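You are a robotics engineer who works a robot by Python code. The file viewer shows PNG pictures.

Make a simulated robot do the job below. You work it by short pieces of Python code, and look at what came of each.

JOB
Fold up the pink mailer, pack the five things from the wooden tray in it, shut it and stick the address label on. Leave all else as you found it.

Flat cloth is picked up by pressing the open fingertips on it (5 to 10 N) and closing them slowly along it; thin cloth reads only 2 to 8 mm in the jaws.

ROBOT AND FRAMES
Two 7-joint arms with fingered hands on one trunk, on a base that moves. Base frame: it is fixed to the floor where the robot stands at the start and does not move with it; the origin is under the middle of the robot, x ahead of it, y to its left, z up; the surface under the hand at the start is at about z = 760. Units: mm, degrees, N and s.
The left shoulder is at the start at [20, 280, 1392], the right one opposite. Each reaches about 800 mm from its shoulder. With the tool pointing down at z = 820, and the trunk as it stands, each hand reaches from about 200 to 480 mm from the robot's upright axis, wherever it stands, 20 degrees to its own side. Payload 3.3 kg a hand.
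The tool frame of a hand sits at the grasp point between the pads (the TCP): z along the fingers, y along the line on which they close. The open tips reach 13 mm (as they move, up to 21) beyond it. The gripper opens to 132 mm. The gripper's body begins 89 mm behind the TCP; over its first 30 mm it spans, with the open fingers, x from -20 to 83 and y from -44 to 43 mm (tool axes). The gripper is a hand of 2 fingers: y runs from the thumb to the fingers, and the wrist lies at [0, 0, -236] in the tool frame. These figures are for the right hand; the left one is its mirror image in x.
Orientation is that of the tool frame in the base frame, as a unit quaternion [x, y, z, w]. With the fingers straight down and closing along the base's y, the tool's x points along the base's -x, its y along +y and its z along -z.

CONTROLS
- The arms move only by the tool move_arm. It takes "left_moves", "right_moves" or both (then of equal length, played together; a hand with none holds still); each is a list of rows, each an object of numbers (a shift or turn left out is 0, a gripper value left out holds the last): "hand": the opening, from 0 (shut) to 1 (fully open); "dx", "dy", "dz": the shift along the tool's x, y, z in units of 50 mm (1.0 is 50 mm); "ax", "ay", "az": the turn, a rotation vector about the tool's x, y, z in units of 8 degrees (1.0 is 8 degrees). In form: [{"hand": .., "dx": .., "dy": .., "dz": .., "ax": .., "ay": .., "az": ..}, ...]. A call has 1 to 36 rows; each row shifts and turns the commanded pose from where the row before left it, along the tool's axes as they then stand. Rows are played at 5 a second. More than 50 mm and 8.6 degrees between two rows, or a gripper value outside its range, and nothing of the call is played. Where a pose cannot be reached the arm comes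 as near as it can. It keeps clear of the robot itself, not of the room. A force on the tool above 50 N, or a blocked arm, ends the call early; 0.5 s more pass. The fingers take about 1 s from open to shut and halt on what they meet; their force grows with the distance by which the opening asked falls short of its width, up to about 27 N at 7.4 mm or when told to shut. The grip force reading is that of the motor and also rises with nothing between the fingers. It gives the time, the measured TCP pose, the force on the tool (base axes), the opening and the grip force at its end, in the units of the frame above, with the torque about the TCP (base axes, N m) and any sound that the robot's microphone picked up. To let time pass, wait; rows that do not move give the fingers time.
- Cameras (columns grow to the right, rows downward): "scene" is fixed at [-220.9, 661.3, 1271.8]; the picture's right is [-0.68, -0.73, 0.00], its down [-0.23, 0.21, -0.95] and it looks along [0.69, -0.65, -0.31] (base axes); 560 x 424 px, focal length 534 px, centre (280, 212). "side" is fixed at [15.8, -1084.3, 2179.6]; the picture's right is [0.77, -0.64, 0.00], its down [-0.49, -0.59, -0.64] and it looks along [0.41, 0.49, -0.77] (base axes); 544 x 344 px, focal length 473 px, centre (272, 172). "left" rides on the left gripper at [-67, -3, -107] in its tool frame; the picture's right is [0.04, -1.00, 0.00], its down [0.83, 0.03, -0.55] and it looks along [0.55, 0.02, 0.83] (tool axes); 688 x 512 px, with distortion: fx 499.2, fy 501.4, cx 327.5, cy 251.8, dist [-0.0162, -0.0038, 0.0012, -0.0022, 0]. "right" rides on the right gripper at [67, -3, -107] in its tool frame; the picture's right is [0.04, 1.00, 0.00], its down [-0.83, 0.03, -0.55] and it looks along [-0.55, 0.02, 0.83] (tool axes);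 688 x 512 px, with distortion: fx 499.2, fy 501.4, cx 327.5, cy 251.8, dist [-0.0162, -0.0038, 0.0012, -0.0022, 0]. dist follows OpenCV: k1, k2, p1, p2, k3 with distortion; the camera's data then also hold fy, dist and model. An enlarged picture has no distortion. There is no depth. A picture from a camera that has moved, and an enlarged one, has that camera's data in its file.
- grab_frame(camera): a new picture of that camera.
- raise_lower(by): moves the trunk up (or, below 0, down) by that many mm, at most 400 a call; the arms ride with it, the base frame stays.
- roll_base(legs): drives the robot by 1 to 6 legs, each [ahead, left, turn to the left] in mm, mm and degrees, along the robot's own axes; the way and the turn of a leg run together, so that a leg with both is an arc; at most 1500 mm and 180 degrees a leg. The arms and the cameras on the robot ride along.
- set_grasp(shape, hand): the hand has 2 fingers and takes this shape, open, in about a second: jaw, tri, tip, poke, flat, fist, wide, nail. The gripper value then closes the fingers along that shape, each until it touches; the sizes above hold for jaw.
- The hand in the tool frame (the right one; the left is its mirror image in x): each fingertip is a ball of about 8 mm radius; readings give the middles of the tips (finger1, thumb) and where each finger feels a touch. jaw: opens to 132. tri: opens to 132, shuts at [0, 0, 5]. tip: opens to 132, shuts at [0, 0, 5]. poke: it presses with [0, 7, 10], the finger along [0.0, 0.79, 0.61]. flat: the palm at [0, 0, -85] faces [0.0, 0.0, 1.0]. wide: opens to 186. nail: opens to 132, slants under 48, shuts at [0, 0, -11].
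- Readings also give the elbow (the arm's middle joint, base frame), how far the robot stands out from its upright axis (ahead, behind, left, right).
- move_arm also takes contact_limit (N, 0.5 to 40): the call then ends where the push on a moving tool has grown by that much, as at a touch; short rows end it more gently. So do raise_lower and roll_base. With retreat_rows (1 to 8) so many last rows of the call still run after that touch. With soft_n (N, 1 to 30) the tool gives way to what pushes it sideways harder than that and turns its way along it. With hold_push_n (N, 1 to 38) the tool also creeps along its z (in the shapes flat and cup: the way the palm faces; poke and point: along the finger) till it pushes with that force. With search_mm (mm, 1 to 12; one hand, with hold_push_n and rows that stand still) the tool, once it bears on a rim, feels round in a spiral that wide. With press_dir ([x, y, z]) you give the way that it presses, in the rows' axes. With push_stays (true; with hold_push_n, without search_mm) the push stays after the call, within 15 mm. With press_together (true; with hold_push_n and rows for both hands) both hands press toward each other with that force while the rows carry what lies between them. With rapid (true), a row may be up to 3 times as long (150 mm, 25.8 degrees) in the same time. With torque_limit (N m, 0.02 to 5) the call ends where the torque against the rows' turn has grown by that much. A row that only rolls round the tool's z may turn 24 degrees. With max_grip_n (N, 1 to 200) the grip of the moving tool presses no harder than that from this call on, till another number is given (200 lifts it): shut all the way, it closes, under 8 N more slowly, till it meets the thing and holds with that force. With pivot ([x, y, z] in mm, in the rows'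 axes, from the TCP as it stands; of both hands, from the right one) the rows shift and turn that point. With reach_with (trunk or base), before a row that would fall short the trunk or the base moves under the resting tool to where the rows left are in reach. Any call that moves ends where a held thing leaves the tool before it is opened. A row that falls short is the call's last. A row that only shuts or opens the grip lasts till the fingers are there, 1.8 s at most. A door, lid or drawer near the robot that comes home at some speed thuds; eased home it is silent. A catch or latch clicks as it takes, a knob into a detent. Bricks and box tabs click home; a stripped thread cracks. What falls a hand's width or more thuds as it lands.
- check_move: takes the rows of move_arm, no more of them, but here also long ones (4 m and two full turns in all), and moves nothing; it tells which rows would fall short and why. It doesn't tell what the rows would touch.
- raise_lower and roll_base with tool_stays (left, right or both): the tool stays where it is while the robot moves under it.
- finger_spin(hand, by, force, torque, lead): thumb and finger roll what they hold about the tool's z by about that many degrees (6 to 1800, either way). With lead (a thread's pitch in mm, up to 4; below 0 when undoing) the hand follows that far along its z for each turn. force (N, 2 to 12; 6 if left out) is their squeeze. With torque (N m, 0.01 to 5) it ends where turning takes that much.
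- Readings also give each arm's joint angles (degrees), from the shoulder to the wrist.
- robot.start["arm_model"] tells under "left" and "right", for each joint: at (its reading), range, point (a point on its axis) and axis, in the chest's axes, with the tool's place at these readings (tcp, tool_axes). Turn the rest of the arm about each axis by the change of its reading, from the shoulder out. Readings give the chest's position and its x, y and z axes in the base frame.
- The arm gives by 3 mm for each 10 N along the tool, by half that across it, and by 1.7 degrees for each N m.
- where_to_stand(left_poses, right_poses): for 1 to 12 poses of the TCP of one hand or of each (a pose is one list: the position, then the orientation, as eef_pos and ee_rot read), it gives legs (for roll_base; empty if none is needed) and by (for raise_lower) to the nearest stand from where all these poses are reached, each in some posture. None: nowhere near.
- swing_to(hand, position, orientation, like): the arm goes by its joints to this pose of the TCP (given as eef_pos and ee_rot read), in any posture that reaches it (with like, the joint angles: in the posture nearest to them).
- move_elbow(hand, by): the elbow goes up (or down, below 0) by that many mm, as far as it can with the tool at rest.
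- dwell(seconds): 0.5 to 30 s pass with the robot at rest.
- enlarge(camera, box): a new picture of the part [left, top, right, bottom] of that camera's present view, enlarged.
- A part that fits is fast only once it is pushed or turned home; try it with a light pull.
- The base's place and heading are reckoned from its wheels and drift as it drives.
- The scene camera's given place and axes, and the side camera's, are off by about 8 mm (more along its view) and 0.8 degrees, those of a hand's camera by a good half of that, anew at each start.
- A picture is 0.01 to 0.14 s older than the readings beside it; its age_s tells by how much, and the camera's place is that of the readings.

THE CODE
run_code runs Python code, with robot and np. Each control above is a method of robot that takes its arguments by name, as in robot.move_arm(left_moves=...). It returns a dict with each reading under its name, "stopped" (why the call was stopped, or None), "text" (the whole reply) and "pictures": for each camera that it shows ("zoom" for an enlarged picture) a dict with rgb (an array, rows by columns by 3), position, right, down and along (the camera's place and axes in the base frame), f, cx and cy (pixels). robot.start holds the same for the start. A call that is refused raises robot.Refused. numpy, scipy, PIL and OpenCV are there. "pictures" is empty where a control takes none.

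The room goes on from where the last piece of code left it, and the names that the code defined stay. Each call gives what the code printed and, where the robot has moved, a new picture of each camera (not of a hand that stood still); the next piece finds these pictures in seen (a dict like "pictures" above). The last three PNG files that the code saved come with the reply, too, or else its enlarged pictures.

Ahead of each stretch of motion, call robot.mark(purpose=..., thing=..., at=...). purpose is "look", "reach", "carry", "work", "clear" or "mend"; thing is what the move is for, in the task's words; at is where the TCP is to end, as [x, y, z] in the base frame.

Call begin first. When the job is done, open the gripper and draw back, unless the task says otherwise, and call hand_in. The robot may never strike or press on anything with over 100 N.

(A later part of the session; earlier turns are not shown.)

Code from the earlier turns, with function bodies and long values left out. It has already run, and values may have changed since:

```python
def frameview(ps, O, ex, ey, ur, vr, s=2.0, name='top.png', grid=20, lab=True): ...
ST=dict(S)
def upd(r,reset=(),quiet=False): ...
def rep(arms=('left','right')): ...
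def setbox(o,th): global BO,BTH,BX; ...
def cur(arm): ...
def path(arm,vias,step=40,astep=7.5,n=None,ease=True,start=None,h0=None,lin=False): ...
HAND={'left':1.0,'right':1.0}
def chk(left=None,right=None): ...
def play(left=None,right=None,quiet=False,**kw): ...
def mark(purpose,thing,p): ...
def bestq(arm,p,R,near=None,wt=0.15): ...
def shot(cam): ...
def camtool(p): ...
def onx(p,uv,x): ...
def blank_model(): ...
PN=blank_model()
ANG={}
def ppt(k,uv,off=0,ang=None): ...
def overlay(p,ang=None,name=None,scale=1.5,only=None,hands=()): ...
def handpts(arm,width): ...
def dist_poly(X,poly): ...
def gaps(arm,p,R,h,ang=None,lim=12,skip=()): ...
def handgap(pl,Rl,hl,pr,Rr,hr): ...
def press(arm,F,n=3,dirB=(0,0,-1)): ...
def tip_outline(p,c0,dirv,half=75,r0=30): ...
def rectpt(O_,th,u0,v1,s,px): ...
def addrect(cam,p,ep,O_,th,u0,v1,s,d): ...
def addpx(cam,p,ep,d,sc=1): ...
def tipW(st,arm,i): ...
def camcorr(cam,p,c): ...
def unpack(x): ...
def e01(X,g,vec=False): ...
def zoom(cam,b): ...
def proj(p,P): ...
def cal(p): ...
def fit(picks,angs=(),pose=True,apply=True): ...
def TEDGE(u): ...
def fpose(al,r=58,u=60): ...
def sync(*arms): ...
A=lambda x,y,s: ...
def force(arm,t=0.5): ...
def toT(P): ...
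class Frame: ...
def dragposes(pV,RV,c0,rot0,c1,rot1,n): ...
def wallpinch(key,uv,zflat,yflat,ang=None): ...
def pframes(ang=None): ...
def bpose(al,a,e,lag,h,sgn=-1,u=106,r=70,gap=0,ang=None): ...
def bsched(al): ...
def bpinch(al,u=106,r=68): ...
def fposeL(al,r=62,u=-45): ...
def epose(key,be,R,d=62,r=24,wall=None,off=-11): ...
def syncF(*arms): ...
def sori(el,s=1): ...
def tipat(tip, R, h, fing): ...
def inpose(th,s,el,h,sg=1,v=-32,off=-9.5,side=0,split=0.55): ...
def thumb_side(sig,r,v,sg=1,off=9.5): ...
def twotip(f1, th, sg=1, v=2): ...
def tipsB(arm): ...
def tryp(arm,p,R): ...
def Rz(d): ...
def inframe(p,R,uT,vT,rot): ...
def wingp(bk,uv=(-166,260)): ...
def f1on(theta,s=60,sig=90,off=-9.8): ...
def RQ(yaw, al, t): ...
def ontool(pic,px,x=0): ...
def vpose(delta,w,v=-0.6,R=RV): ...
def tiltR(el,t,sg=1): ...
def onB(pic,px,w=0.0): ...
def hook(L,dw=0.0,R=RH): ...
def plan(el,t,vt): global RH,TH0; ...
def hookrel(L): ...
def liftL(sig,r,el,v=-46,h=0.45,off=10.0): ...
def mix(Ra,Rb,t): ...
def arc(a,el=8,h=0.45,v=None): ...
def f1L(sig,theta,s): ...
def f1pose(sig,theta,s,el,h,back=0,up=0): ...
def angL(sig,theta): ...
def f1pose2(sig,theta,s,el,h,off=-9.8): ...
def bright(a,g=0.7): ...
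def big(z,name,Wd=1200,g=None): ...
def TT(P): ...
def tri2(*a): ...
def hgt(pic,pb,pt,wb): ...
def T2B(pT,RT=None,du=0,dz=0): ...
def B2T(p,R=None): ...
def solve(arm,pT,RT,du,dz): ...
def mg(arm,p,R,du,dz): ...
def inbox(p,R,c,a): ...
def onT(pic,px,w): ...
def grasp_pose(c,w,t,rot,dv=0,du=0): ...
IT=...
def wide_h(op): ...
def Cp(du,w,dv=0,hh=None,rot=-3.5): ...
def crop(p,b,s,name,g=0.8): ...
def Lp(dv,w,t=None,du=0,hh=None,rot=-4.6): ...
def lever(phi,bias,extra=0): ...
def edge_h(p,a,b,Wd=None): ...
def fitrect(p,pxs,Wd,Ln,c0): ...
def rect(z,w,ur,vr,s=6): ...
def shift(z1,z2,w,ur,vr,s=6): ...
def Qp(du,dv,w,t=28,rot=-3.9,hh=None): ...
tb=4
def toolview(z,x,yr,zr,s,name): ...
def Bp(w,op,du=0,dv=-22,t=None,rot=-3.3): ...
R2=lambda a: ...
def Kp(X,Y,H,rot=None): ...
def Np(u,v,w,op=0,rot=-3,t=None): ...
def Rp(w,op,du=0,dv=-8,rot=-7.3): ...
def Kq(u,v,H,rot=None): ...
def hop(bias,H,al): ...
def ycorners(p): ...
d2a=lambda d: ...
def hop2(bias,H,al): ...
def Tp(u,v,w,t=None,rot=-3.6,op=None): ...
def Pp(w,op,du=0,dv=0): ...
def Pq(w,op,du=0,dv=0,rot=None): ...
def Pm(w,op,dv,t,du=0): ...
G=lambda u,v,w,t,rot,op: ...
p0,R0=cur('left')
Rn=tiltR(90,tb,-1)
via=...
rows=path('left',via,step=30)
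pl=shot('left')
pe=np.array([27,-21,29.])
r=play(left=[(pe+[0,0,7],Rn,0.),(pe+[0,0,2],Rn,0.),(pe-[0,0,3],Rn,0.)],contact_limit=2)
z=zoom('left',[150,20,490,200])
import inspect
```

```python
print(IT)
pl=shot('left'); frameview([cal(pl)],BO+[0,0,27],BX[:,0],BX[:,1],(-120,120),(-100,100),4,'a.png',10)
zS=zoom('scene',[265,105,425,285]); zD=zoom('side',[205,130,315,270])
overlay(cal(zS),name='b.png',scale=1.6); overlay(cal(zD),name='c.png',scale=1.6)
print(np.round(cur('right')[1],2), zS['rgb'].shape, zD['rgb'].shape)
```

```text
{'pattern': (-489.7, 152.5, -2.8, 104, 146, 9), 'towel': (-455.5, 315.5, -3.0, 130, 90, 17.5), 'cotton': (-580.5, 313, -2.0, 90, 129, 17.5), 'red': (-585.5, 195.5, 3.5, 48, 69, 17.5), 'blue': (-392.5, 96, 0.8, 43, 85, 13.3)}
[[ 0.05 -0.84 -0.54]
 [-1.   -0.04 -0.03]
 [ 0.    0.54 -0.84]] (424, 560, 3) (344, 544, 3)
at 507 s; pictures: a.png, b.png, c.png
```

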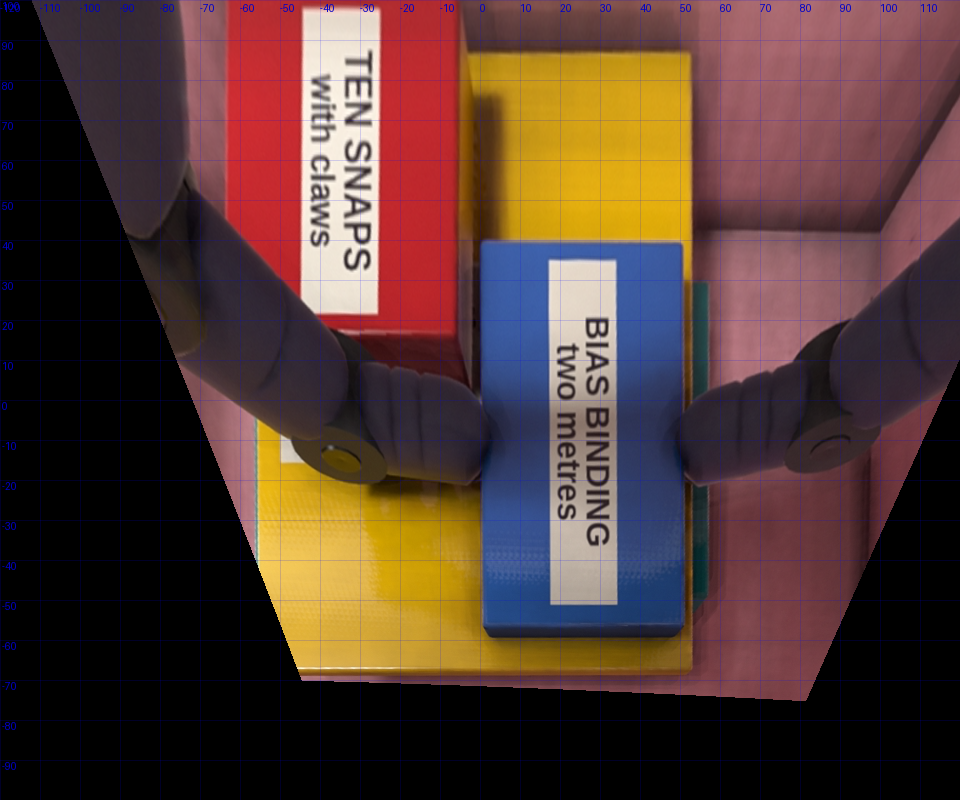

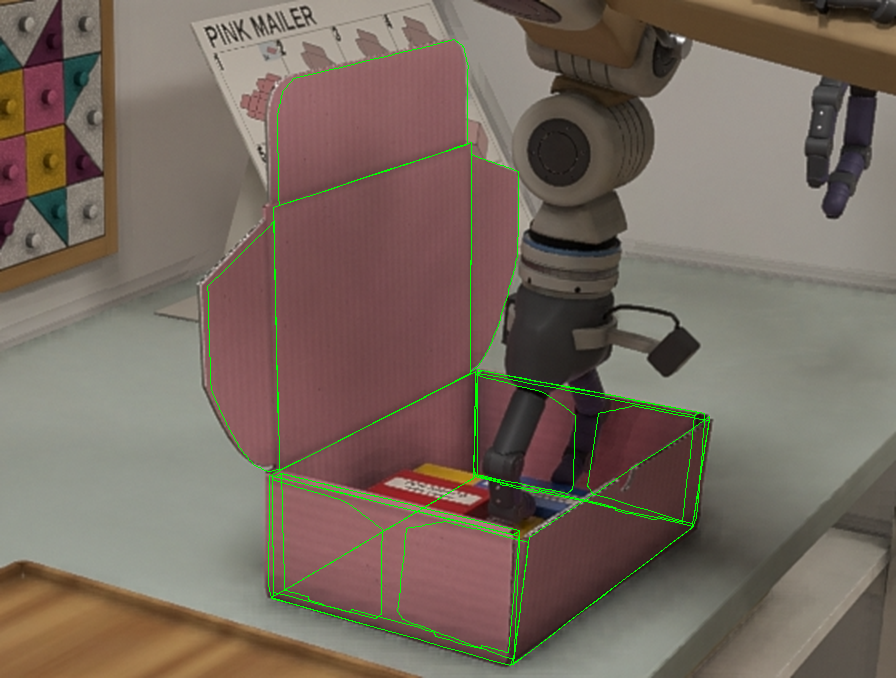

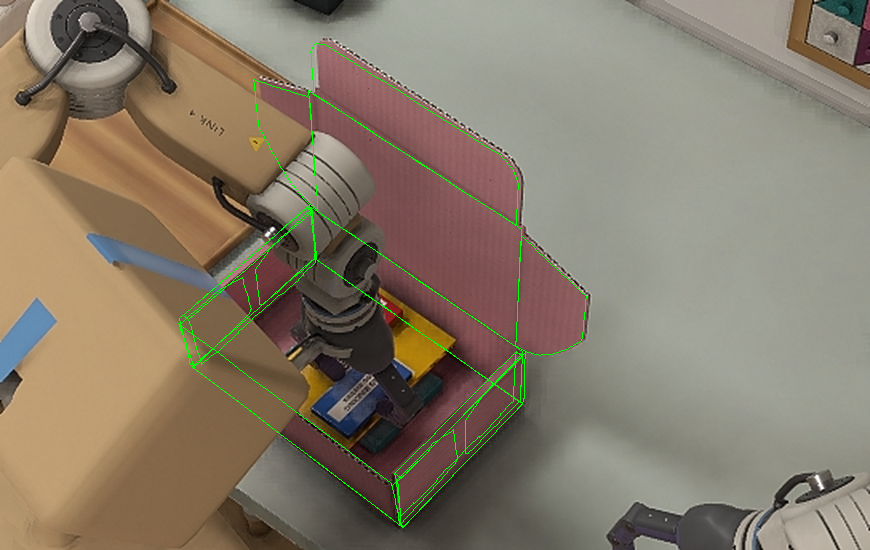

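```python
def two(f1,th,zhint):
    f1=np.array(f1,float); th=np.array(th,float); d=f1-th; L=np.linalg.norm(d); y=d/L
    z=np.array(zhint,float); z=z-y*(y@z); z/=np.linalg.norm(z); x=np.cross(y,z)
    return (f1+th)/2-4.5*z, np.array([x,y,z]).T, float(np.clip((L-16.3)/132,0,1))
def lidfr(ang=None):
    a=dict(ANG); a.update(ang or {})
    C=ppt('lid',(0,320.2),0,a); H=ppt('lid',(0,159.8),0,a); s=(C-H)/np.linalg.norm(C-H); n=np.array([0,s[2],-s[1]])
    return H,C,s,n
H,C,s_,n_=lidfr(); print(H,C,s_,n_, ppt('lid',(0,320.2),1)-ppt('lid',(0,320.2),0))
def couple(th,a=46,b=18,uB=98,tilt=10,cl=0,clB=None):
    H,C,s,n=lidfr(); t=np.radians(th); d=s*np.cos(t)-n*np.sin(t); no=s*np.sin(t)+n*np.cos(t)
    A_=C+a*d+(8.9+cl)*no; B_=C-b*s-(8.9+(cl if clB is None else clB))*n
    du=np.linalg.norm(A_-B_)*np.tan(np.radians(tilt))
    return two(A_+[uB-du,0,0],B_+[uB,0,0],[-1,0,0])
Ranc=tiltR(90,20,-1); panc=np.array([-22,-28,45.5])
for th,tl_ in [(0,10),(15,12),(30,14),(45,17),(60,21),(75,25),(90,29),(105,32)]:
    p,R,h=couple(th,tilt=tl_)
    q=bestq('right',p,R)
    print(th,p.round(0),round(h*132),gaps('right',p,R,h,{'tuck':th},lim=8),handgap(panc,Ranc,0,p,R,h),q[0],q[1] )
print(bestq('left',panc,Ranc)); print(gaps('left',panc,Ranc,0,{'tuck':110,'wingR':145},lim=60))
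```

```text
[ 0.         82.88305923 77.48403611] [  0.          88.38365921 237.78969228] [0.         0.03429302 0.99941182] [ 0.          0.99941182 -0.03429302] [ 0.         -0.99941182  0.03429302]
0 [ 97.  89. 253.] 51 {'lid': (-0.3, 't2.5'), 'tuck': (-0.3, 'f2.5'), 'wingR': (-1.4, 't0.3')} (155.0, 'palm', 't2.5') [ 88.  29. -93.  80.  -9.  38.  96.] 52
15 [ 95.  83. 253.] 50 {'lid': (-1.0, 't2.1'), 'tuck': (-0.3, 'f2.5'), 'wingR': (-2.6, 't0.4')} (155.0, 'palm', 't2.5') [ 88.  31. -89.  84. -15.  33.  84.] 54
30 [ 95.  77. 252.] 48 {'lid': (-1.8, 't1.5'), 'tuck': (-0.3, 'f2.5'), 'wingR': (-4.1, 't0.5')} (152.9, 'wrist', 'f2.5') [ 86.  32. -84.  89. -21.  27.  72.] 55
45 [ 93.  71. 250.] 46 {'lid': (-2.4, 't1.5'), 'tuck': (-0.3, 'f2.5'), 'wingR': (-5.4, 't0.5')} (141.7, 'wrist', 'f2.5') [ 83.  33. -76.  94. -29.  18.  60.] 50
60 [ 92.  66. 246.] 43 {'lid': (-2.6, 't2.1'), 'tuck': (-0.3, 'f2.5'), 'wingR': (-5.4, 't0.5')} (131.7, 'wrist', 'f2.5') [ 77.  32. -65. 100. -38.   6.  48.] 44
75 [ 90.  62. 241.] 40 {'lid': (-2.4, 't2.1'), 'tuck': (-0.3, 'f2.5'), 'wingR': (-4.3, 't0.5')} (121.6, 'wrist', 'f1.5') [ 68.  30. -55. 107. -45.  -8.  36.] 37
90 [ 89.  59. 236.] 36 {'lid': (-1.9, 't2.1'), 'tuck': (-0.4, 'f2.5'), 'wingR': (-2.2, 't1.5')} (108.9, 'wrist', 'f0.5') [ 57.  24. -44. 113. -50. -23.  20.] 31
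105 [ 89.  58. 229.] 32 {'lid': (-1.6, 't2.1'), 'tuck': (-0.4, 'f2.5'), 'wingR': (-1.7, 't1.5')} (100.6, 'wrist', 'f0.5') [ 40.  15. -30. 118. -51. -34.  -8.] 26
(array([ 114.,   12., -122.,  123.,  -61.,  -16.,  104.]), 21, array([-185., -108.,  447.]))
{'base': (32.5, 'f2.5'), 'front': (33.0, 't0.4'), 'feL': (50.4, 't0.5'), 'sideL': (52.8, 't0.5'), 'stripL': (45.9, 't0.5'), 'inL': (45.9, 't0.5'), 'table': (34.5, 'f2.5')}
at 507 s; pictures: none, as the robot has not moved
```

```python
def couple(th,a=46,b=18,uB=98,tilt=10,yaw=0,cl=0,clB=None):
    H,C,s,n=lidfr(); t=np.radians(th); d=s*np.cos(t)-n*np.sin(t); no=s*np.sin(t)+n*np.cos(t)
    A_=C+a*d+(8.9+cl)*no; B_=C-b*s-(8.9+(cl if clB is None else clB))*n
    du=np.linalg.norm(A_-B_)*np.tan(np.radians(tilt))
    y=(A_-B_)/np.linalg.norm(A_-B_); xx=np.cross(y,[-1,0,0])
    return two(A_+[uB-du,0,0],B_+[uB,0,0],np.array([-1.,0,0])-np.tan(np.radians(yaw))*xx)
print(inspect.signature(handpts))
def linkgap(arm,p,R,h,ang):
    pts,rad,nm=handpts(arm,h) if len(inspect.signature(handpts).parameters)==2 else (None,None,None)
    return pts,rad,nm
o=handpts('right',0.3) if len(inspect.signature(handpts).parameters)==2 else None
if o: 
    for a_,b_,c_ in zip(*o): print(c_,np.round(a_,0),b_,end=' | ')
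```

```text
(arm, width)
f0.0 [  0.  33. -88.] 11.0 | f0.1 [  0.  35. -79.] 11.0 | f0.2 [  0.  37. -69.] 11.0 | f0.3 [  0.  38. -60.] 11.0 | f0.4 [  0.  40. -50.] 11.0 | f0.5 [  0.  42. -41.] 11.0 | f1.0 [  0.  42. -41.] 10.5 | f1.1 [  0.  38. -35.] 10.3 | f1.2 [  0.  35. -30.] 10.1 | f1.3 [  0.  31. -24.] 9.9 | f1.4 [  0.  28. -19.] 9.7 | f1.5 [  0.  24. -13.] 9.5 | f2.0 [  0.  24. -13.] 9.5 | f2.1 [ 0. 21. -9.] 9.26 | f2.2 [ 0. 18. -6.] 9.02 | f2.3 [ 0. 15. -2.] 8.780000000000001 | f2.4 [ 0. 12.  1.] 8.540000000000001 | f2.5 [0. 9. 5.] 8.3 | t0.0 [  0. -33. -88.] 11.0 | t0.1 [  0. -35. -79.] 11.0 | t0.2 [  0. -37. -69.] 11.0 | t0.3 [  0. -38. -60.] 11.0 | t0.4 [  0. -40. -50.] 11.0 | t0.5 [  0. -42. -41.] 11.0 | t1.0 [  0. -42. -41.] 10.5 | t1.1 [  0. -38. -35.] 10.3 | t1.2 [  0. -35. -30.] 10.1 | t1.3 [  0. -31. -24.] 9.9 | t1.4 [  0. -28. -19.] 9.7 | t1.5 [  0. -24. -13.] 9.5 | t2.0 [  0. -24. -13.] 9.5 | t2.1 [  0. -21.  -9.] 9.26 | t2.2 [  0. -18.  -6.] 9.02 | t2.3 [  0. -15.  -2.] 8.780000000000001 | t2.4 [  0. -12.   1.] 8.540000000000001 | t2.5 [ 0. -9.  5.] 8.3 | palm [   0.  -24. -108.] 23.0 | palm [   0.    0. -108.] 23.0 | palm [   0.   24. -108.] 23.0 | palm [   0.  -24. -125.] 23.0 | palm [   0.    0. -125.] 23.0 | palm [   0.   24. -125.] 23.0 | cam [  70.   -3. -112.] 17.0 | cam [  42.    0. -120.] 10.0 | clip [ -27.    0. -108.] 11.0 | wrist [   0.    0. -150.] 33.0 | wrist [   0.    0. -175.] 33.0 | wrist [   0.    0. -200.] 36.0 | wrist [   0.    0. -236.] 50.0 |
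at 507 s; pictures: none, as the robot has not moved
```

```python
def lgap(arm,p,R,h,ang,keys=None,ex=('2.5','2.4','2.3','2.2')):
    pts,rad,nm=handpts(arm,h*132); X=np.asarray(pts)@R.T+p; a=dict(ANG); a.update(ang); T=pframes(a); best=(99,'','')
    m=np.array([not any(n_.endswith(e) for e in ex) for n_ in nm])
    for k,(Rk,tk) in T.items():
        if keys and k not in keys: continue
        d=dist_poly((X-tk)@Rk,PN[k][3])-np.asarray(rad)-0.9 if False else None
    return None
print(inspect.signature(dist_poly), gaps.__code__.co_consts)
pts,rad,nm=handpts('right',40); pts=np.asarray(pts); rad=np.asarray(rad)
p,R,h=couple(45,tilt=17); T=pframes({'tuck':45}); Rk,tk=T['wingR']; X=np.asarray(handpts('right',h*132)[0])@R.T+p
try:
    print((dist_poly((X-tk)@Rk,PN['wingR'][3])-rad).min())
except Exception as e: print(e)
```

```text
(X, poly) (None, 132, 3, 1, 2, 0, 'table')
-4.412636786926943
at 507 s; pictures: none, as the robot has not moved
```

```python
def lgap(arm,p,R,h,ang,keys=None,ex=('2.5','2.4','2.3','2.2')):
    pts,rad,nm=handpts(arm,h*132); X=np.asarray(pts)@R.T+p; T=pframes(ang); best=(99,'','')
    m=np.array([not any(n_.endswith(e) for e in ex) for n_ in nm])
    for k,(Rk,tk) in T.items():
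        if keys and k not in keys: continue
        d=np.where(m,dist_poly((X-tk)@Rk,PN[k][3])-np.asarray(rad)-0.9,99); i=d.argmin()
        if d[i]<best[0]: best=(round(float(d[i]),1),k,nm[i])
    return best
for th in (0,15,30,45,60,75,90,105):
    res=[]
    for tl_ in range(-20,45,5):
        for yw in (-15,-8,0,8,15,22,30):
            p,R,h=couple(th,tilt=tl_,yaw=yw,b=20)
            g=lgap('right',p,R,h,{'tuck':th},('lid','tuck','wingR'))
            res.append((g[0],tl_,yw,g[1:]))
    res.sort(key=lambda x:-x[0]); print(th,res[:5])
for th,tl_,yw in [(0,0,0),(15,0,2),(30,3,5),(45,8,9),(60,14,12),(75,20,14),(90,25,15),(105,28,15)]:
    p,R,h=couple(th,tilt=tl_,yaw=yw,b=20); q=bestq('right',p,R)
    print(th,p.round(0),R[:,2].round(2),round(h*132),lgap('right',p,R,h,{'tuck':th}),handgap(panc,Ranc,0,p,R,h),q[0],q[1])
```

```text
0 [(10.1, -20, 30, ('lid', 't2.1')), (9.7, -15, 30, ('lid', 't2.1')), (8.1, -20, 22, ('lid', 't2.1')), (7.8, -15, 22, ('lid', 't2.1')), (6.3, -20, 15, ('lid', 't2.1'))]
15 [(8.3, -20, 30, ('lid', 't2.1')), (8.0, -15, 30, ('lid', 't2.1')), (6.2, -20, 22, ('lid', 't2.1')), (6.0, -15, 22, ('lid', 't2.1')), (4.7, -10, 22, ('tuck', 'f2.1'))]
30 [(6.0, -20, 30, ('lid', 't2.1')), (5.9, -15, 30, ('lid', 't2.1')), (3.9, -20, 22, ('lid', 't2.1')), (3.8, -15, 22, ('lid', 't2.1')), (3.8, -10, 22, ('lid', 't2.1'))]
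45 [(3.4, -15, 30, ('lid', 't2.1')), (3.3, -20, 30, ('lid', 't2.1')), (3.3, 40, 8, ('tuck', 'f2.1')), (3.0, -10, 30, ('tuck', 'f2.1')), (2.5, 35, 8, ('lid', 't2.1'))]
60 [(3.8, 40, 8, ('lid', 't2.1')), (2.6, 30, 15, ('tuck', 'f2.1')), (2.6, 35, 8, ('lid', 't2.1')), (2.6, 35, 15, ('tuck', 'f2.1')), (2.3, 25, 15, ('lid', 't2.1'))]
75 [(3.8, 35, 15, ('tuck', 'f2.1')), (3.7, 40, 8, ('lid', 't2.1')), (3.7, 40, 15, ('tuck', 'f2.1')), (2.4, 30, 15, ('lid', 't2.1')), (2.3, 35, 8, ('lid', 't2.1'))]
90 [(4.4, 40, 15, ('lid', 't2.1')), (3.3, 40, 8, ('lid', 't2.1')), (2.8, 35, 15, ('lid', 't2.1')), (2.7, 35, 22, ('tuck', 'f2.1')), (2.5, 40, 22, ('tuck', 'f2.1'))]
105 [(3.1, 40, 22, ('tuck', 'f2.1')), (3.0, 40, 15, ('lid', 't2.1')), (2.4, 40, 8, ('lid', 't2.1')), (1.6, 35, 22, ('lid', 't2.1')), (1.4, 40, 0, ('lid', 't2.1'))]
0 [102.  89. 251.] [-1.  0.  0.] 52 (-0.9, 'wingR', 't0.2') (154.3, 'palm', 't2.5') [ 78.  32. -87.  82.  -3.  37.  92.] 55
15 [102.  83. 251.] [-1.    0.03 -0.  ] 51 (-0.0, 'lid', 't2.1') (154.4, 'palm', 't2.5') [ 76.  34. -83.  87.  -5.  32.  80.] 57
30 [101.  76. 251.] [-0.99  0.09 -0.05] 48 (-0.7, 'wingR', 't0.5') (154.5, 'palm', 't2.5') [ 65.  32. -62.  92. -26.  22.  60.] 52
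45 [ 98.  70. 248.] [-0.98  0.19 -0.09] 46 (-0.6, 'wingR', 't1.5') (146.8, 'wrist', 'f2.5') [ 59.  31. -53. 100. -33.   8.  48.] 44
60 [ 95.  65. 244.] [-0.95  0.3  -0.12] 43 (-0.5, 'lid', 't2.1') (135.4, 'wrist', 'f2.4') [ 48.  24. -36. 107. -45.  -8.  32.] 37
75 [ 93.  61. 239.] [-0.91  0.4  -0.11] 39 (-0.3, 'lid', 't2.1') (122.3, 'wrist', 'f1.3') [ 40.  20. -32. 113. -43. -20.  16.] 31
90 [ 91.  59. 233.] [-0.87  0.49 -0.04] 36 (-0.3, 'lid', 't2.1') (108.6, 'wrist', 'f0.5') [ 26.   6. -19. 116. -48. -28. -12.] 28
105 [ 91.  58. 227.] [-0.84  0.53  0.07] 31 (-1.3, 'wingR', 't1.5') (103.8, 'wrist', 'f0.5') [  82.   30. -118.  115.   42.  -23.   -4.] 29
at 507 s; pictures: none, as the robot has not moved
```

```python
sync('left'); p0,R0=cur('left'); h1=51/132
Ranc=tiltR(90,12,-1); panc=np.array([-22,-29,45.5])
TLY={0:(0,6),15:(2,8),30:(6,10),45:(12,13),60:(18,15),75:(24,16),90:(29,17),105:(32,18),120:(34,18)}
def cp(th,**k):
    ks=sorted(TLY); return couple(th,tilt=np.interp(th,ks,[TLY[x][0] for x in ks]),yaw=np.interp(th,ks,[TLY[x][1] for x in ks]),b=20,**k)
pre=cp(0,cl=8); pr0,Rr0=cur('right')
viaR=[(np.array([310,20,225.]),mix(Rr0,pre[1],.6),pre[2]),(pre[0]+[110,-4,0],pre[1],pre[2]),(pre[0]+[45,0,0],pre[1],pre[2])]
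rowsR=path('right',viaR,step=35)
for r_ in rowsR: print(r_[0].round(0),round(r_[2]*132),gaps('right',*r_,lim=25))
tw=[cp(t) for t in np.arange(0,106,5)]
chk(right=rowsR+path('right',[pre,cp(0)],start=rowsR[-1][:2],h0=pre[2])+tw[1:])
mark('clear','bias binding',panc+[0,0,25])
r=play(left=[(p0,R0,h1)])
rows=path('left',[(p0+[0,-1,20],R0,h1),(panc+[14,2,24],mix(R0,Ranc,.6),70/132)],step=16,h0=h1)
r=play(left=rows); print(len(rows))
r=robot.set_grasp(shape='jaw',hand='left'); upd(r); HAND['left']=1.0
rep(['left'])
```

```text
[367. -58. 191.] 42 {}
[360. -43. 198.] 45 {}
[350. -26. 205.] 48 {}
[337. -10. 212.] 52 {}
[323.   6. 219.] 55 {}
[307.  23. 226.] 58 {}
[285.  44. 235.] 58 {}
[257.  66. 244.] 58 {}
[226.  81. 250.] 58 {}
[196.  86. 251.] 58 {'wingR': (13.5, 't2.5')}
[163.  88. 251.] 58 {'wingR': (8.0, 't2.5')}
[147.  88. 251.] 58 {'lid': (20.7, 't2.5'), 'wingR': (7.7, 't2.5')}
Traceback (most recent call last):
  File "code337", line 11, in <module>
    chk(right=rowsR+path('right',[pre,cp(0)],start=rowsR[-1][:2],h0=pre[2])+tw[1:])
    ~~~^^^^^^^^^^^^^^^^^^^^^^^^^^^^^^^^^^^^^^^^^^^^^^^^^^^^^^^^^^^^^^^^^^^^^^^^^^^^
Refused: the rows must be a list of 1 to 36 entries
at 507 s; pictures: none, as the robot has not moved
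```

```python
chk(right=rowsR+[pre,cp(0)]+[cp(t) for t in np.arange(7,106,7)])
mark('clear','bias binding',panc+[0,0,25])
r=play(left=[(p0,R0,h1)])
rows=path('left',[(p0+[0,-1,20],R0,h1),(panc+[14,2,24],mix(R0,Ranc,.6),70/132)],step=16,h0=h1)
r=play(left=rows); print(len(rows))
r=robot.set_grasp(shape='jaw',hand='left'); upd(r); HAND['left']=1.0
rep(['left'])
```

```text
right_moves 29 every row is in reach
right fingertips at the last pose, as now bent (base frame): [[563.0, -349.0, 998.0], [612.0, -370.0, 977.0]]
left joints allow a turn about the tool's z of: [270.0, -90.0]
left joints allow a turn about the tool's z of: [270.0, -80.0]
5
left t 511.1 box [ -8.3 -26.6  70.9] cmd-meas [ 0.3 -0.4 -1.4] ang 0.2 F [0.3 0.  0.6] w 126.6 g 0.1 q [ 112   13 -111  113  -69    2   95]
at 511 s; pictures: scene, left, side
```

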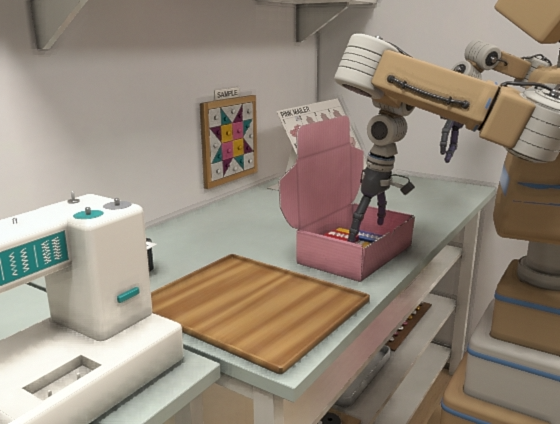

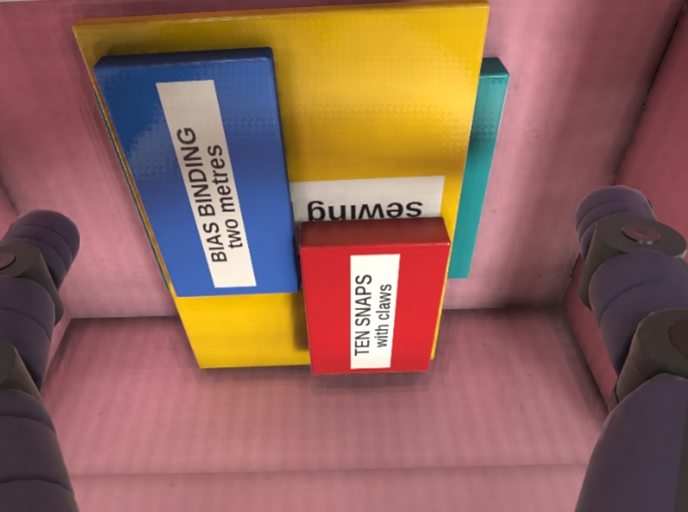

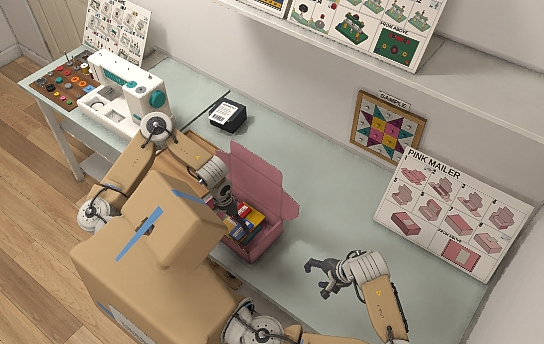

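```python
sync('left'); p0,R0=cur('left')
rR=path('right',viaR[:2],step=32); n=len(rR)
rL=[]
for i in range(n):
    f=(i+1)/n; g=np.clip((f-0.45)/0.55,0,1); g=g*g*(3-2*g)
    rL.append((np.array([p0[0]+(panc[0]-p0[0])*min(1,f*1.4),p0[1]+(panc[1]+1-p0[1])*f,p0[2]+(50-p0[2])*g]),mix(R0,Ranc,min(1,f*1.4)),0.0))
mark('reach','pink mailer, tuck flap',pre[0])
r=play(left=rL,right=rR,max_grip_n=200)
print(n,r['stopped']); rep(['left','right'])
pr=shot('right'); overlay(cal(pr),name='a.png',scale=1.6)
```

```text
left joints allow a turn about the tool's z of: [270.0, -80.0]|right joints allow a turn about the tool's z of: [100.0, -300.0]
10 None
left t 513.6 box [-19.7 -28.5  53. ] cmd-meas [-2.3  0.5 -3. ] ang 0.8 F [2.2 0.9 9.7] w 91.1 g 0.1 q [ 111   16 -113  117  -66   -5   96]
right t 513.6 box [215.8  82.8 250.3] cmd-meas [-3.3  1.6  0.7] ang 0.5 F [-1.3 -0.4 -0.6] w 57.0 g 0.1 q [ 67  50 -66  94 -22  38  96]
at 514 s; pictures: scene, right, left, side, a.png
```

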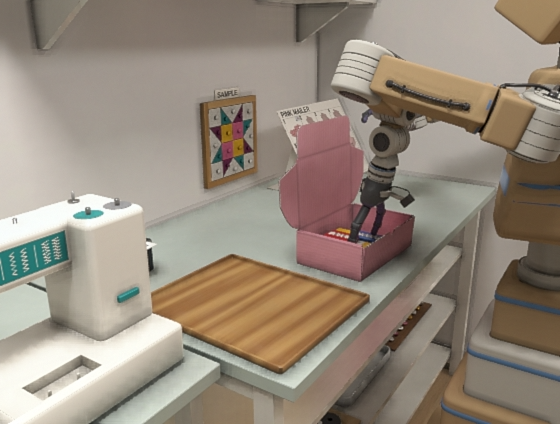

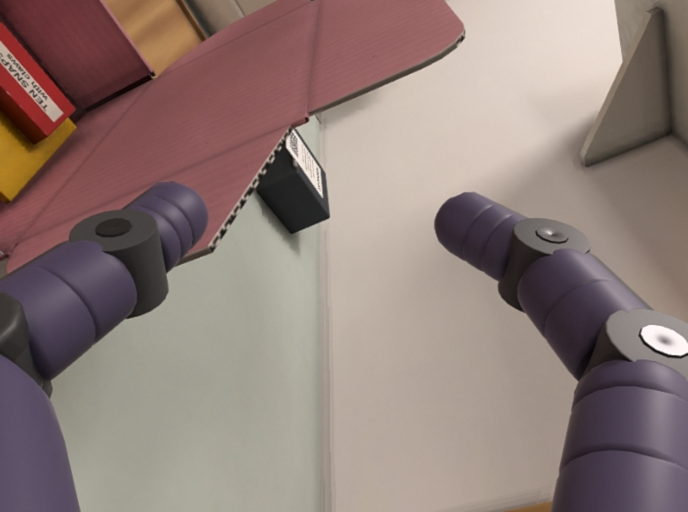

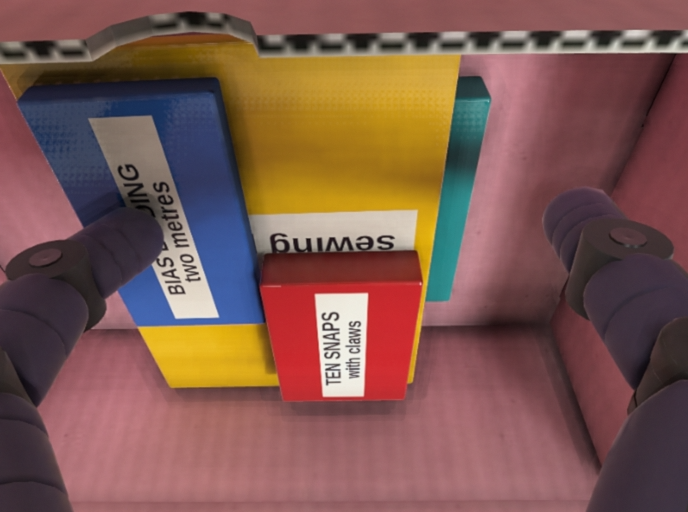

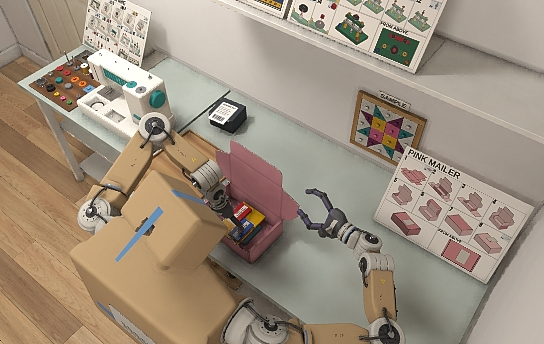

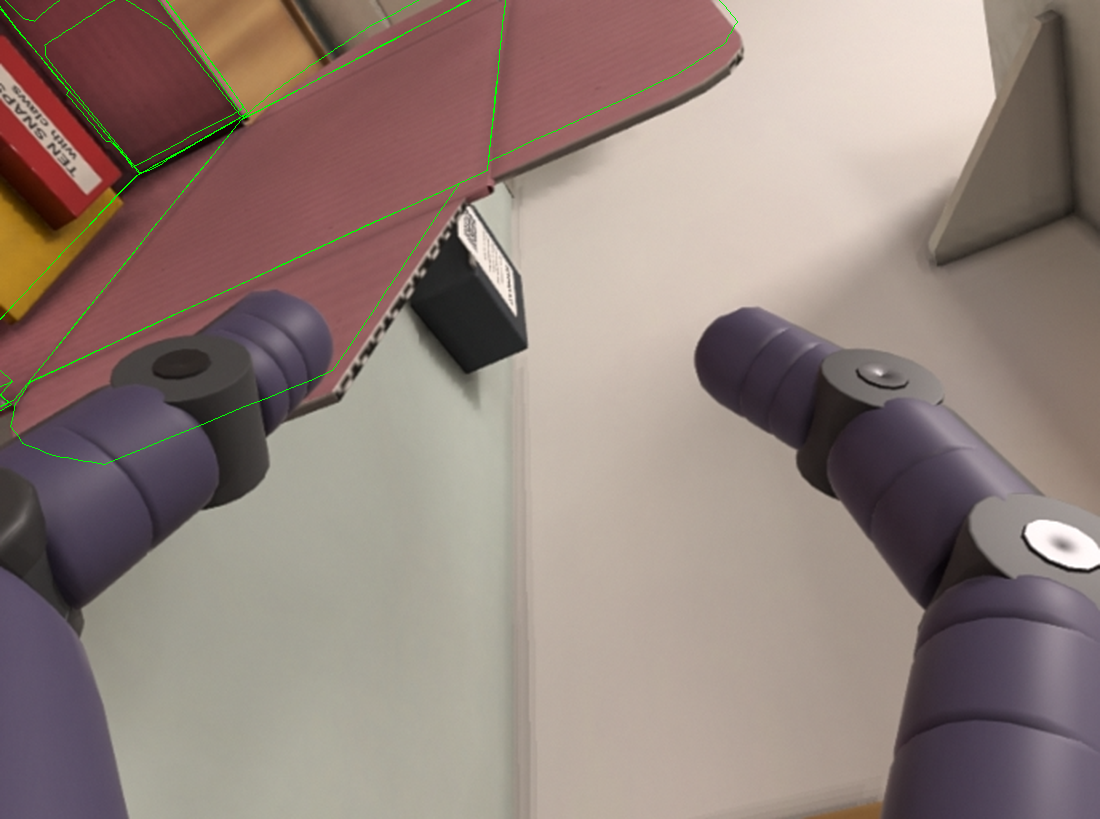

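```python
sync('left'); p0,R0=cur('left')
mark('mend','pink mailer',panc)
r=play(left=[(np.array([-22,-28,60.]),Ranc,91/132),(np.array([-22,-28,60.]),Ranc,0.02)],max_grip_n=200)
rep(['left'])
if ST['left_width']<12:
    mark('work','pink mailer',panc)
    r=play(left=[(np.array([-22,-28,52.]),Ranc,0.0),(np.array([-22,-28,47.]),Ranc,0.0),(np.array([-22,-28,42.]),Ranc,0.0)],contact_limit=5)
    rep(['left'])
    r=press('left',24,4); rep(['left'])
z=zoom('right',[180,0,500,280]); zr=z; overlay(cal(z),name='a.png',scale=1.8); print(z['rgb'].shape)
```

```text
left joints allow a turn about the tool's z of: [270.0, -80.0]
left t 518.0 box [-23.7 -28.3  55.4] cmd-meas [1.7 0.3 4.6] ang 0.6 F [1.2 1.1 0.5] w 2.7 g 0.0 q [ 112   15 -114  117  -68   -4   97]
STOPPED: stopped in row 3 (left hand): the force on the tool changed by as much as was asked; the commanded pose now lies on the row's line, as far along as the tool got
left joints allow a turn about the tool's z of: [270.0, -80.0]|stopped in row 3 (left hand): the force on the tool changed by as much as was asked; the commanded pose now lies on the row's line, as far along as the tool got
left t 519.2 box [-24.1 -28.6  46.6] cmd-meas [0. 0. 0.] ang 0.0 F [0.8 0.  1.6] w 0.0 g 27.3 q [ 110   15 -114  117  -67   -6   96]
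left joints allow a turn about the tool's z of: [270.0, -80.0]
left t 520.5 box [-23.2 -29.   45.7] cmd-meas [0. 0. 0.] ang 0.0 F [-1.6  0.9 26.2] w 0.0 g 27.4 q [ 110   15 -114  116  -67   -6   96]
(510, 688, 3)
at 520 s; pictures: scene, left, side, a.png
```

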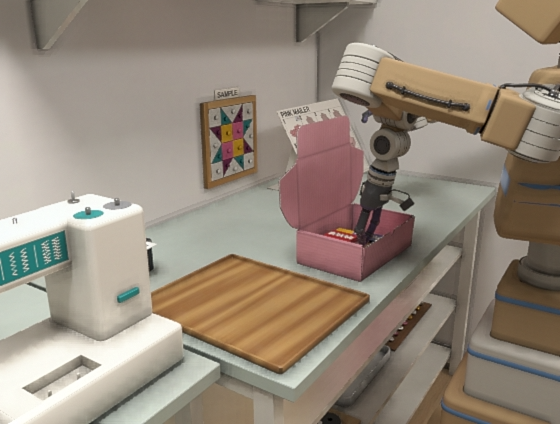

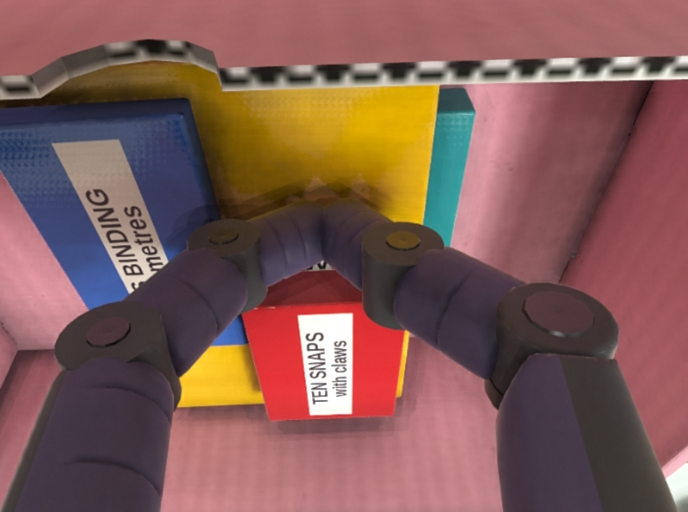

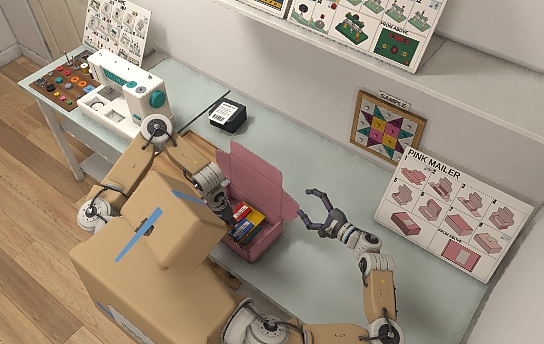

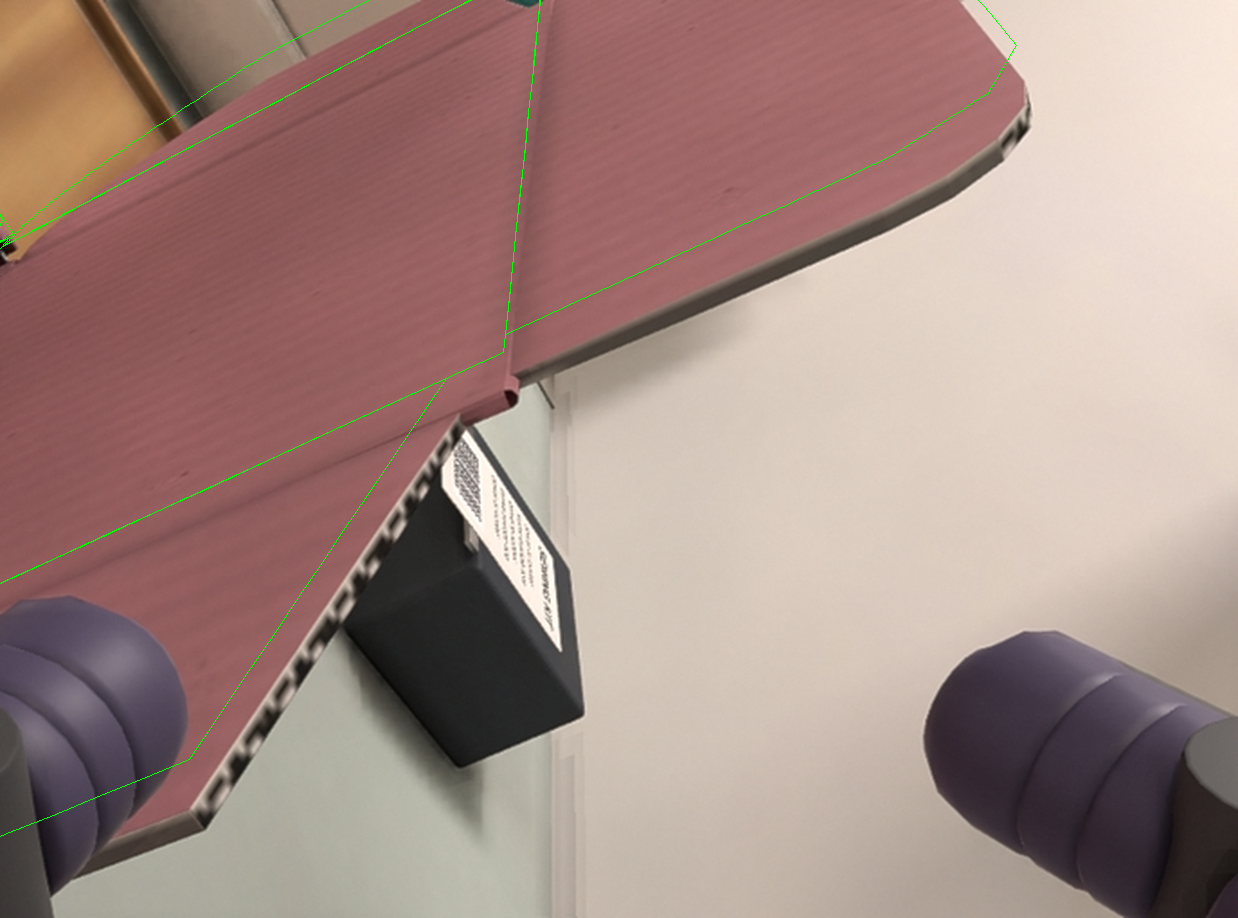

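```python
x=fit([(zr,(200/1.8,820/1.8),'wingR',(186,288.8)),(zr,(511/1.8,398/1.8),'lid',(117.8,320.2)),(zr,(458/1.8,425/1.8),'lid',(117.8,312))],angs=('lid',),pose=False,apply=True)
print(lidfr()[:2])
zS=zoom('scene',[265,105,425,285]); zD=zoom('side',[205,130,315,270])
overlay(cal(zS),name='b.png',scale=1.8); overlay(cal(zD),name='c.png',scale=1.8); overlay(cal(zr),name='a.png',scale=1.5)
```

```text
shift [ 0. -0. -0.] {'lid': -3.5} res [2.8 1.8 1.3]
(array([ 0.        , 82.88305923, 77.48403611]), array([  0.        ,  95.79331735, 237.36363216]))
at 520 s; pictures: b.png, c.png, a.png
```

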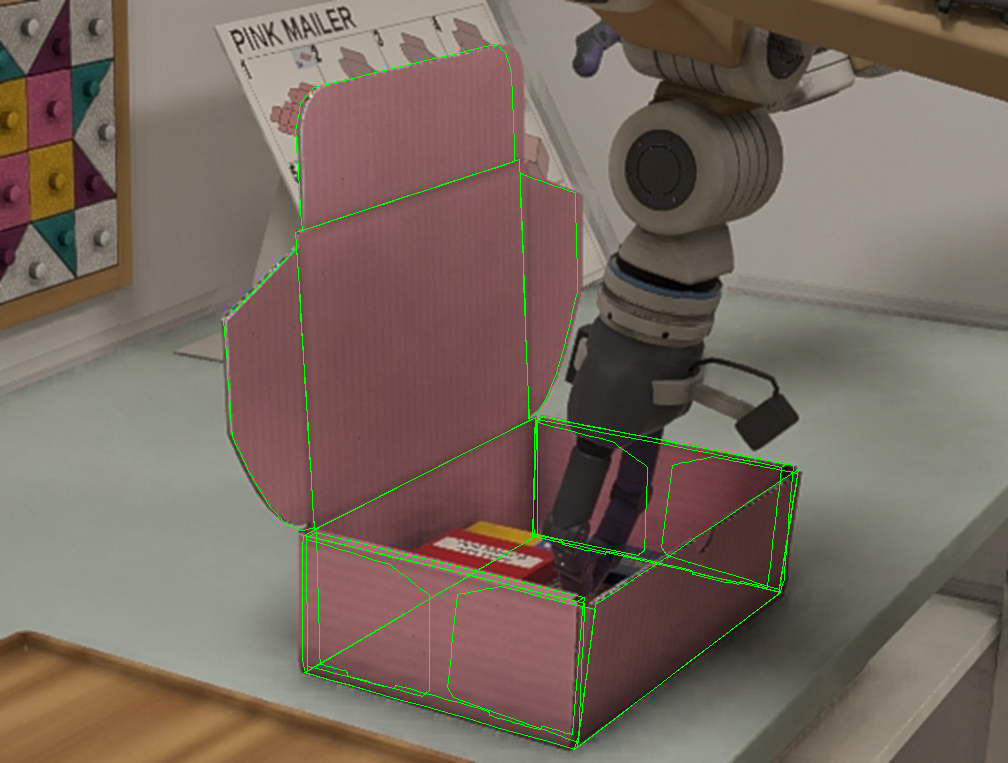

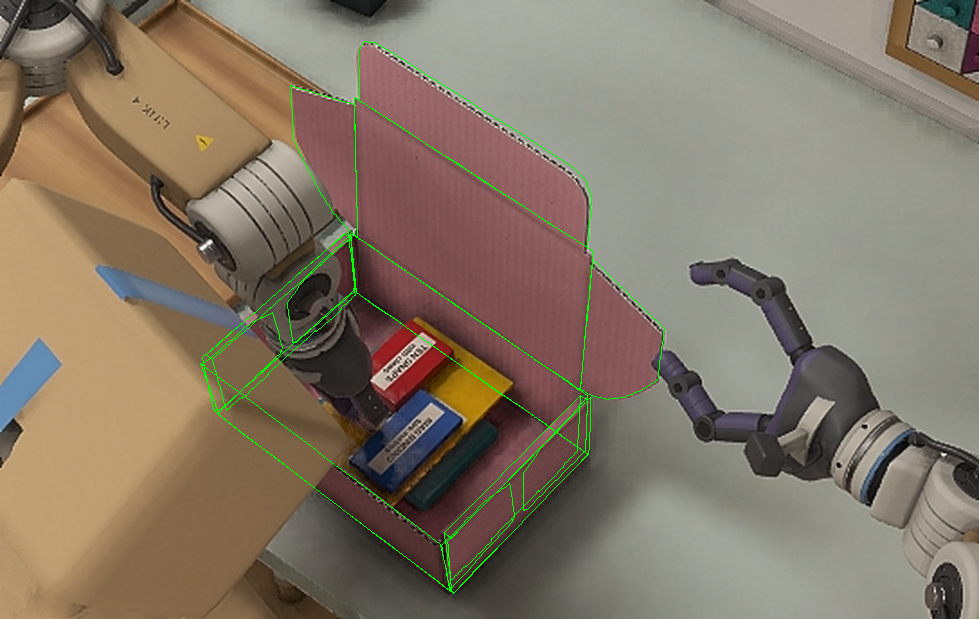

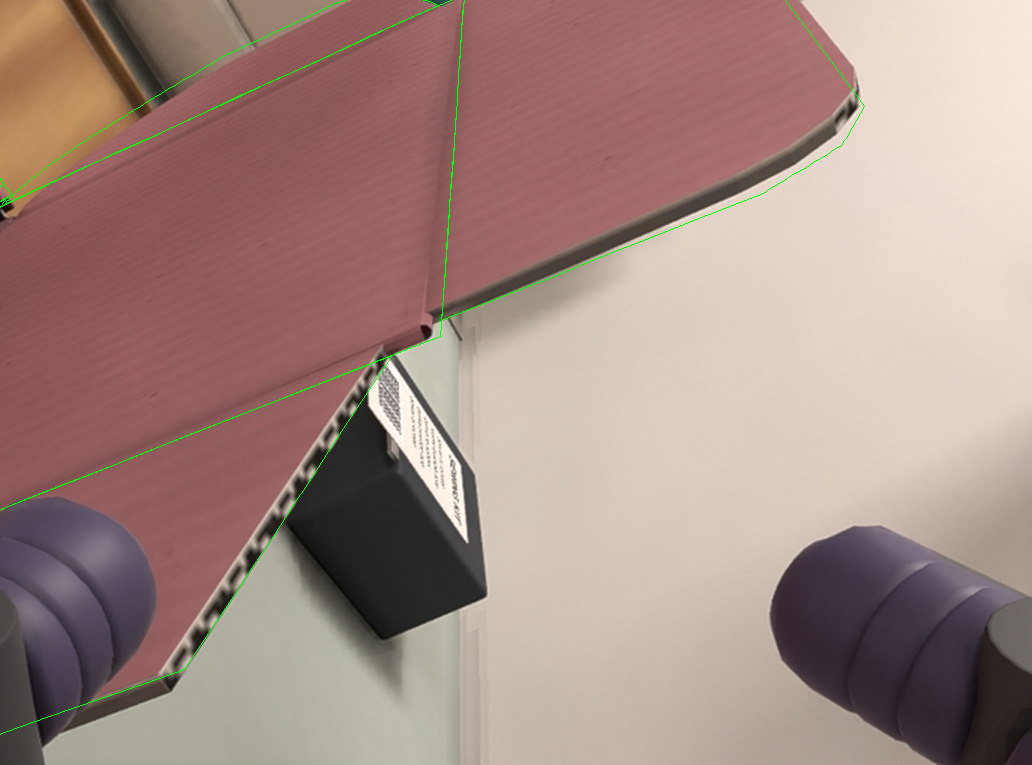

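```python
ANG['lid']=-2.6
def quant(rows,h0,q=4/132):
    out=[];h=h0
    for p,R,hh in rows:
        if abs(hh-h)>=q*0.85: h=hh
        out.append((p,R,h))
    return out
pre=cp(0,cl=7); h0=HAND['right']
rows=path('right',[(pre[0]+[60,0,0],pre[1],h0),(pre[0]+[14,0,0],pre[1],h0)],step=30)
for r_ in rows: print(r_[0].round(0),gaps('right',*r_,lim=25))
rows+= [cp(0,cl=4),cp(0,cl=0.5)]
mark('reach','pink mailer, tuck flap',cp(0)[0])
r=play(right=quant(rows,h0)); rep(['left','right']); print(tipsB('right'))
mark('work','pink mailer, tuck flap',cp(105)[0])
rows=quant([cp(t) for t in (7,14,21,28,35,42,49)],HAND['right'])
r=play(right=rows); print(r['stopped']); rep(['left','right']); print(tipsB('right'), ST['right_moment'], r.get('heard'))
pr=shot('right'); overlay(cal(pr),{'tuck':49},name='a.png',scale=1.5)
zS=zoom('scene',[265,105,425,285]); overlay(cal(zS),{'tuck':49},name='b.png',scale=1.8)
```

```text
[198.  88. 251.] {'wingR': (15.7, 't2.5')}
[175.  93. 251.] {'wingR': (8.3, 't2.5')}
[151.  94. 251.] {'lid': (23.4, 't2.5'), 'wingR': (6.9, 't2.5')}
[127.  94. 251.] {'lid': (7.5, 't2.5'), 'tuck': (10.0, 'f2.5'), 'wingR': (6.9, 't2.5')}
[116.  94. 251.] {'lid': (6.9, 't2.5'), 'tuck': (7.0, 'f2.5'), 'wingR': (7.9, 't2.4')}
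right joints allow a turn about the tool's z of: [120.0, -290.0]
left t 522.3 box [-23.2 -28.9  45.7] cmd-meas [-0.  -0.1  0. ] ang 0.2 F [-0.1  0.6 24.4] w 0.0 g 26.8 q [ 110   15 -114  117  -68   -6   96]
right t 522.3 box [105.2  92.1 250.3] cmd-meas [-2.7  1.7  0.4] ang 0.7 F [ 0.2 -0.   0.8] w 48.8 g 0.0 q [ 69  33 -69  89 -20  26  86]
[array([101. , 102.6, 279.6]), array([101.7,  82. , 219.7])]
right joints allow a turn about the tool's z of: [120.0, -240.0]
None
left t 524.2 box [-23.1 -29.   45.6] cmd-meas [-0.1  0.   0.1] ang 0.1 F [-1.6  0.4 25.4] w 0.0 g 27.2 q [ 110   15 -114  116  -67   -6   96]
right t 524.2 box [ 97.8  71.6 248.8] cmd-meas [-2.9  2.2 -0.9] ang 0.8 F [ 2.4 -1.9  6. ] w 33.9 g 2.7 q [ 74  38 -76 109 -15  -2  58]
[array([ 89.9,  67.2, 267.9]), array([100.9,  76.6, 231.7])] [0.01, 0.26, -0.04] None
at 524 s; pictures: scene, right, side, a.png, b.png
```

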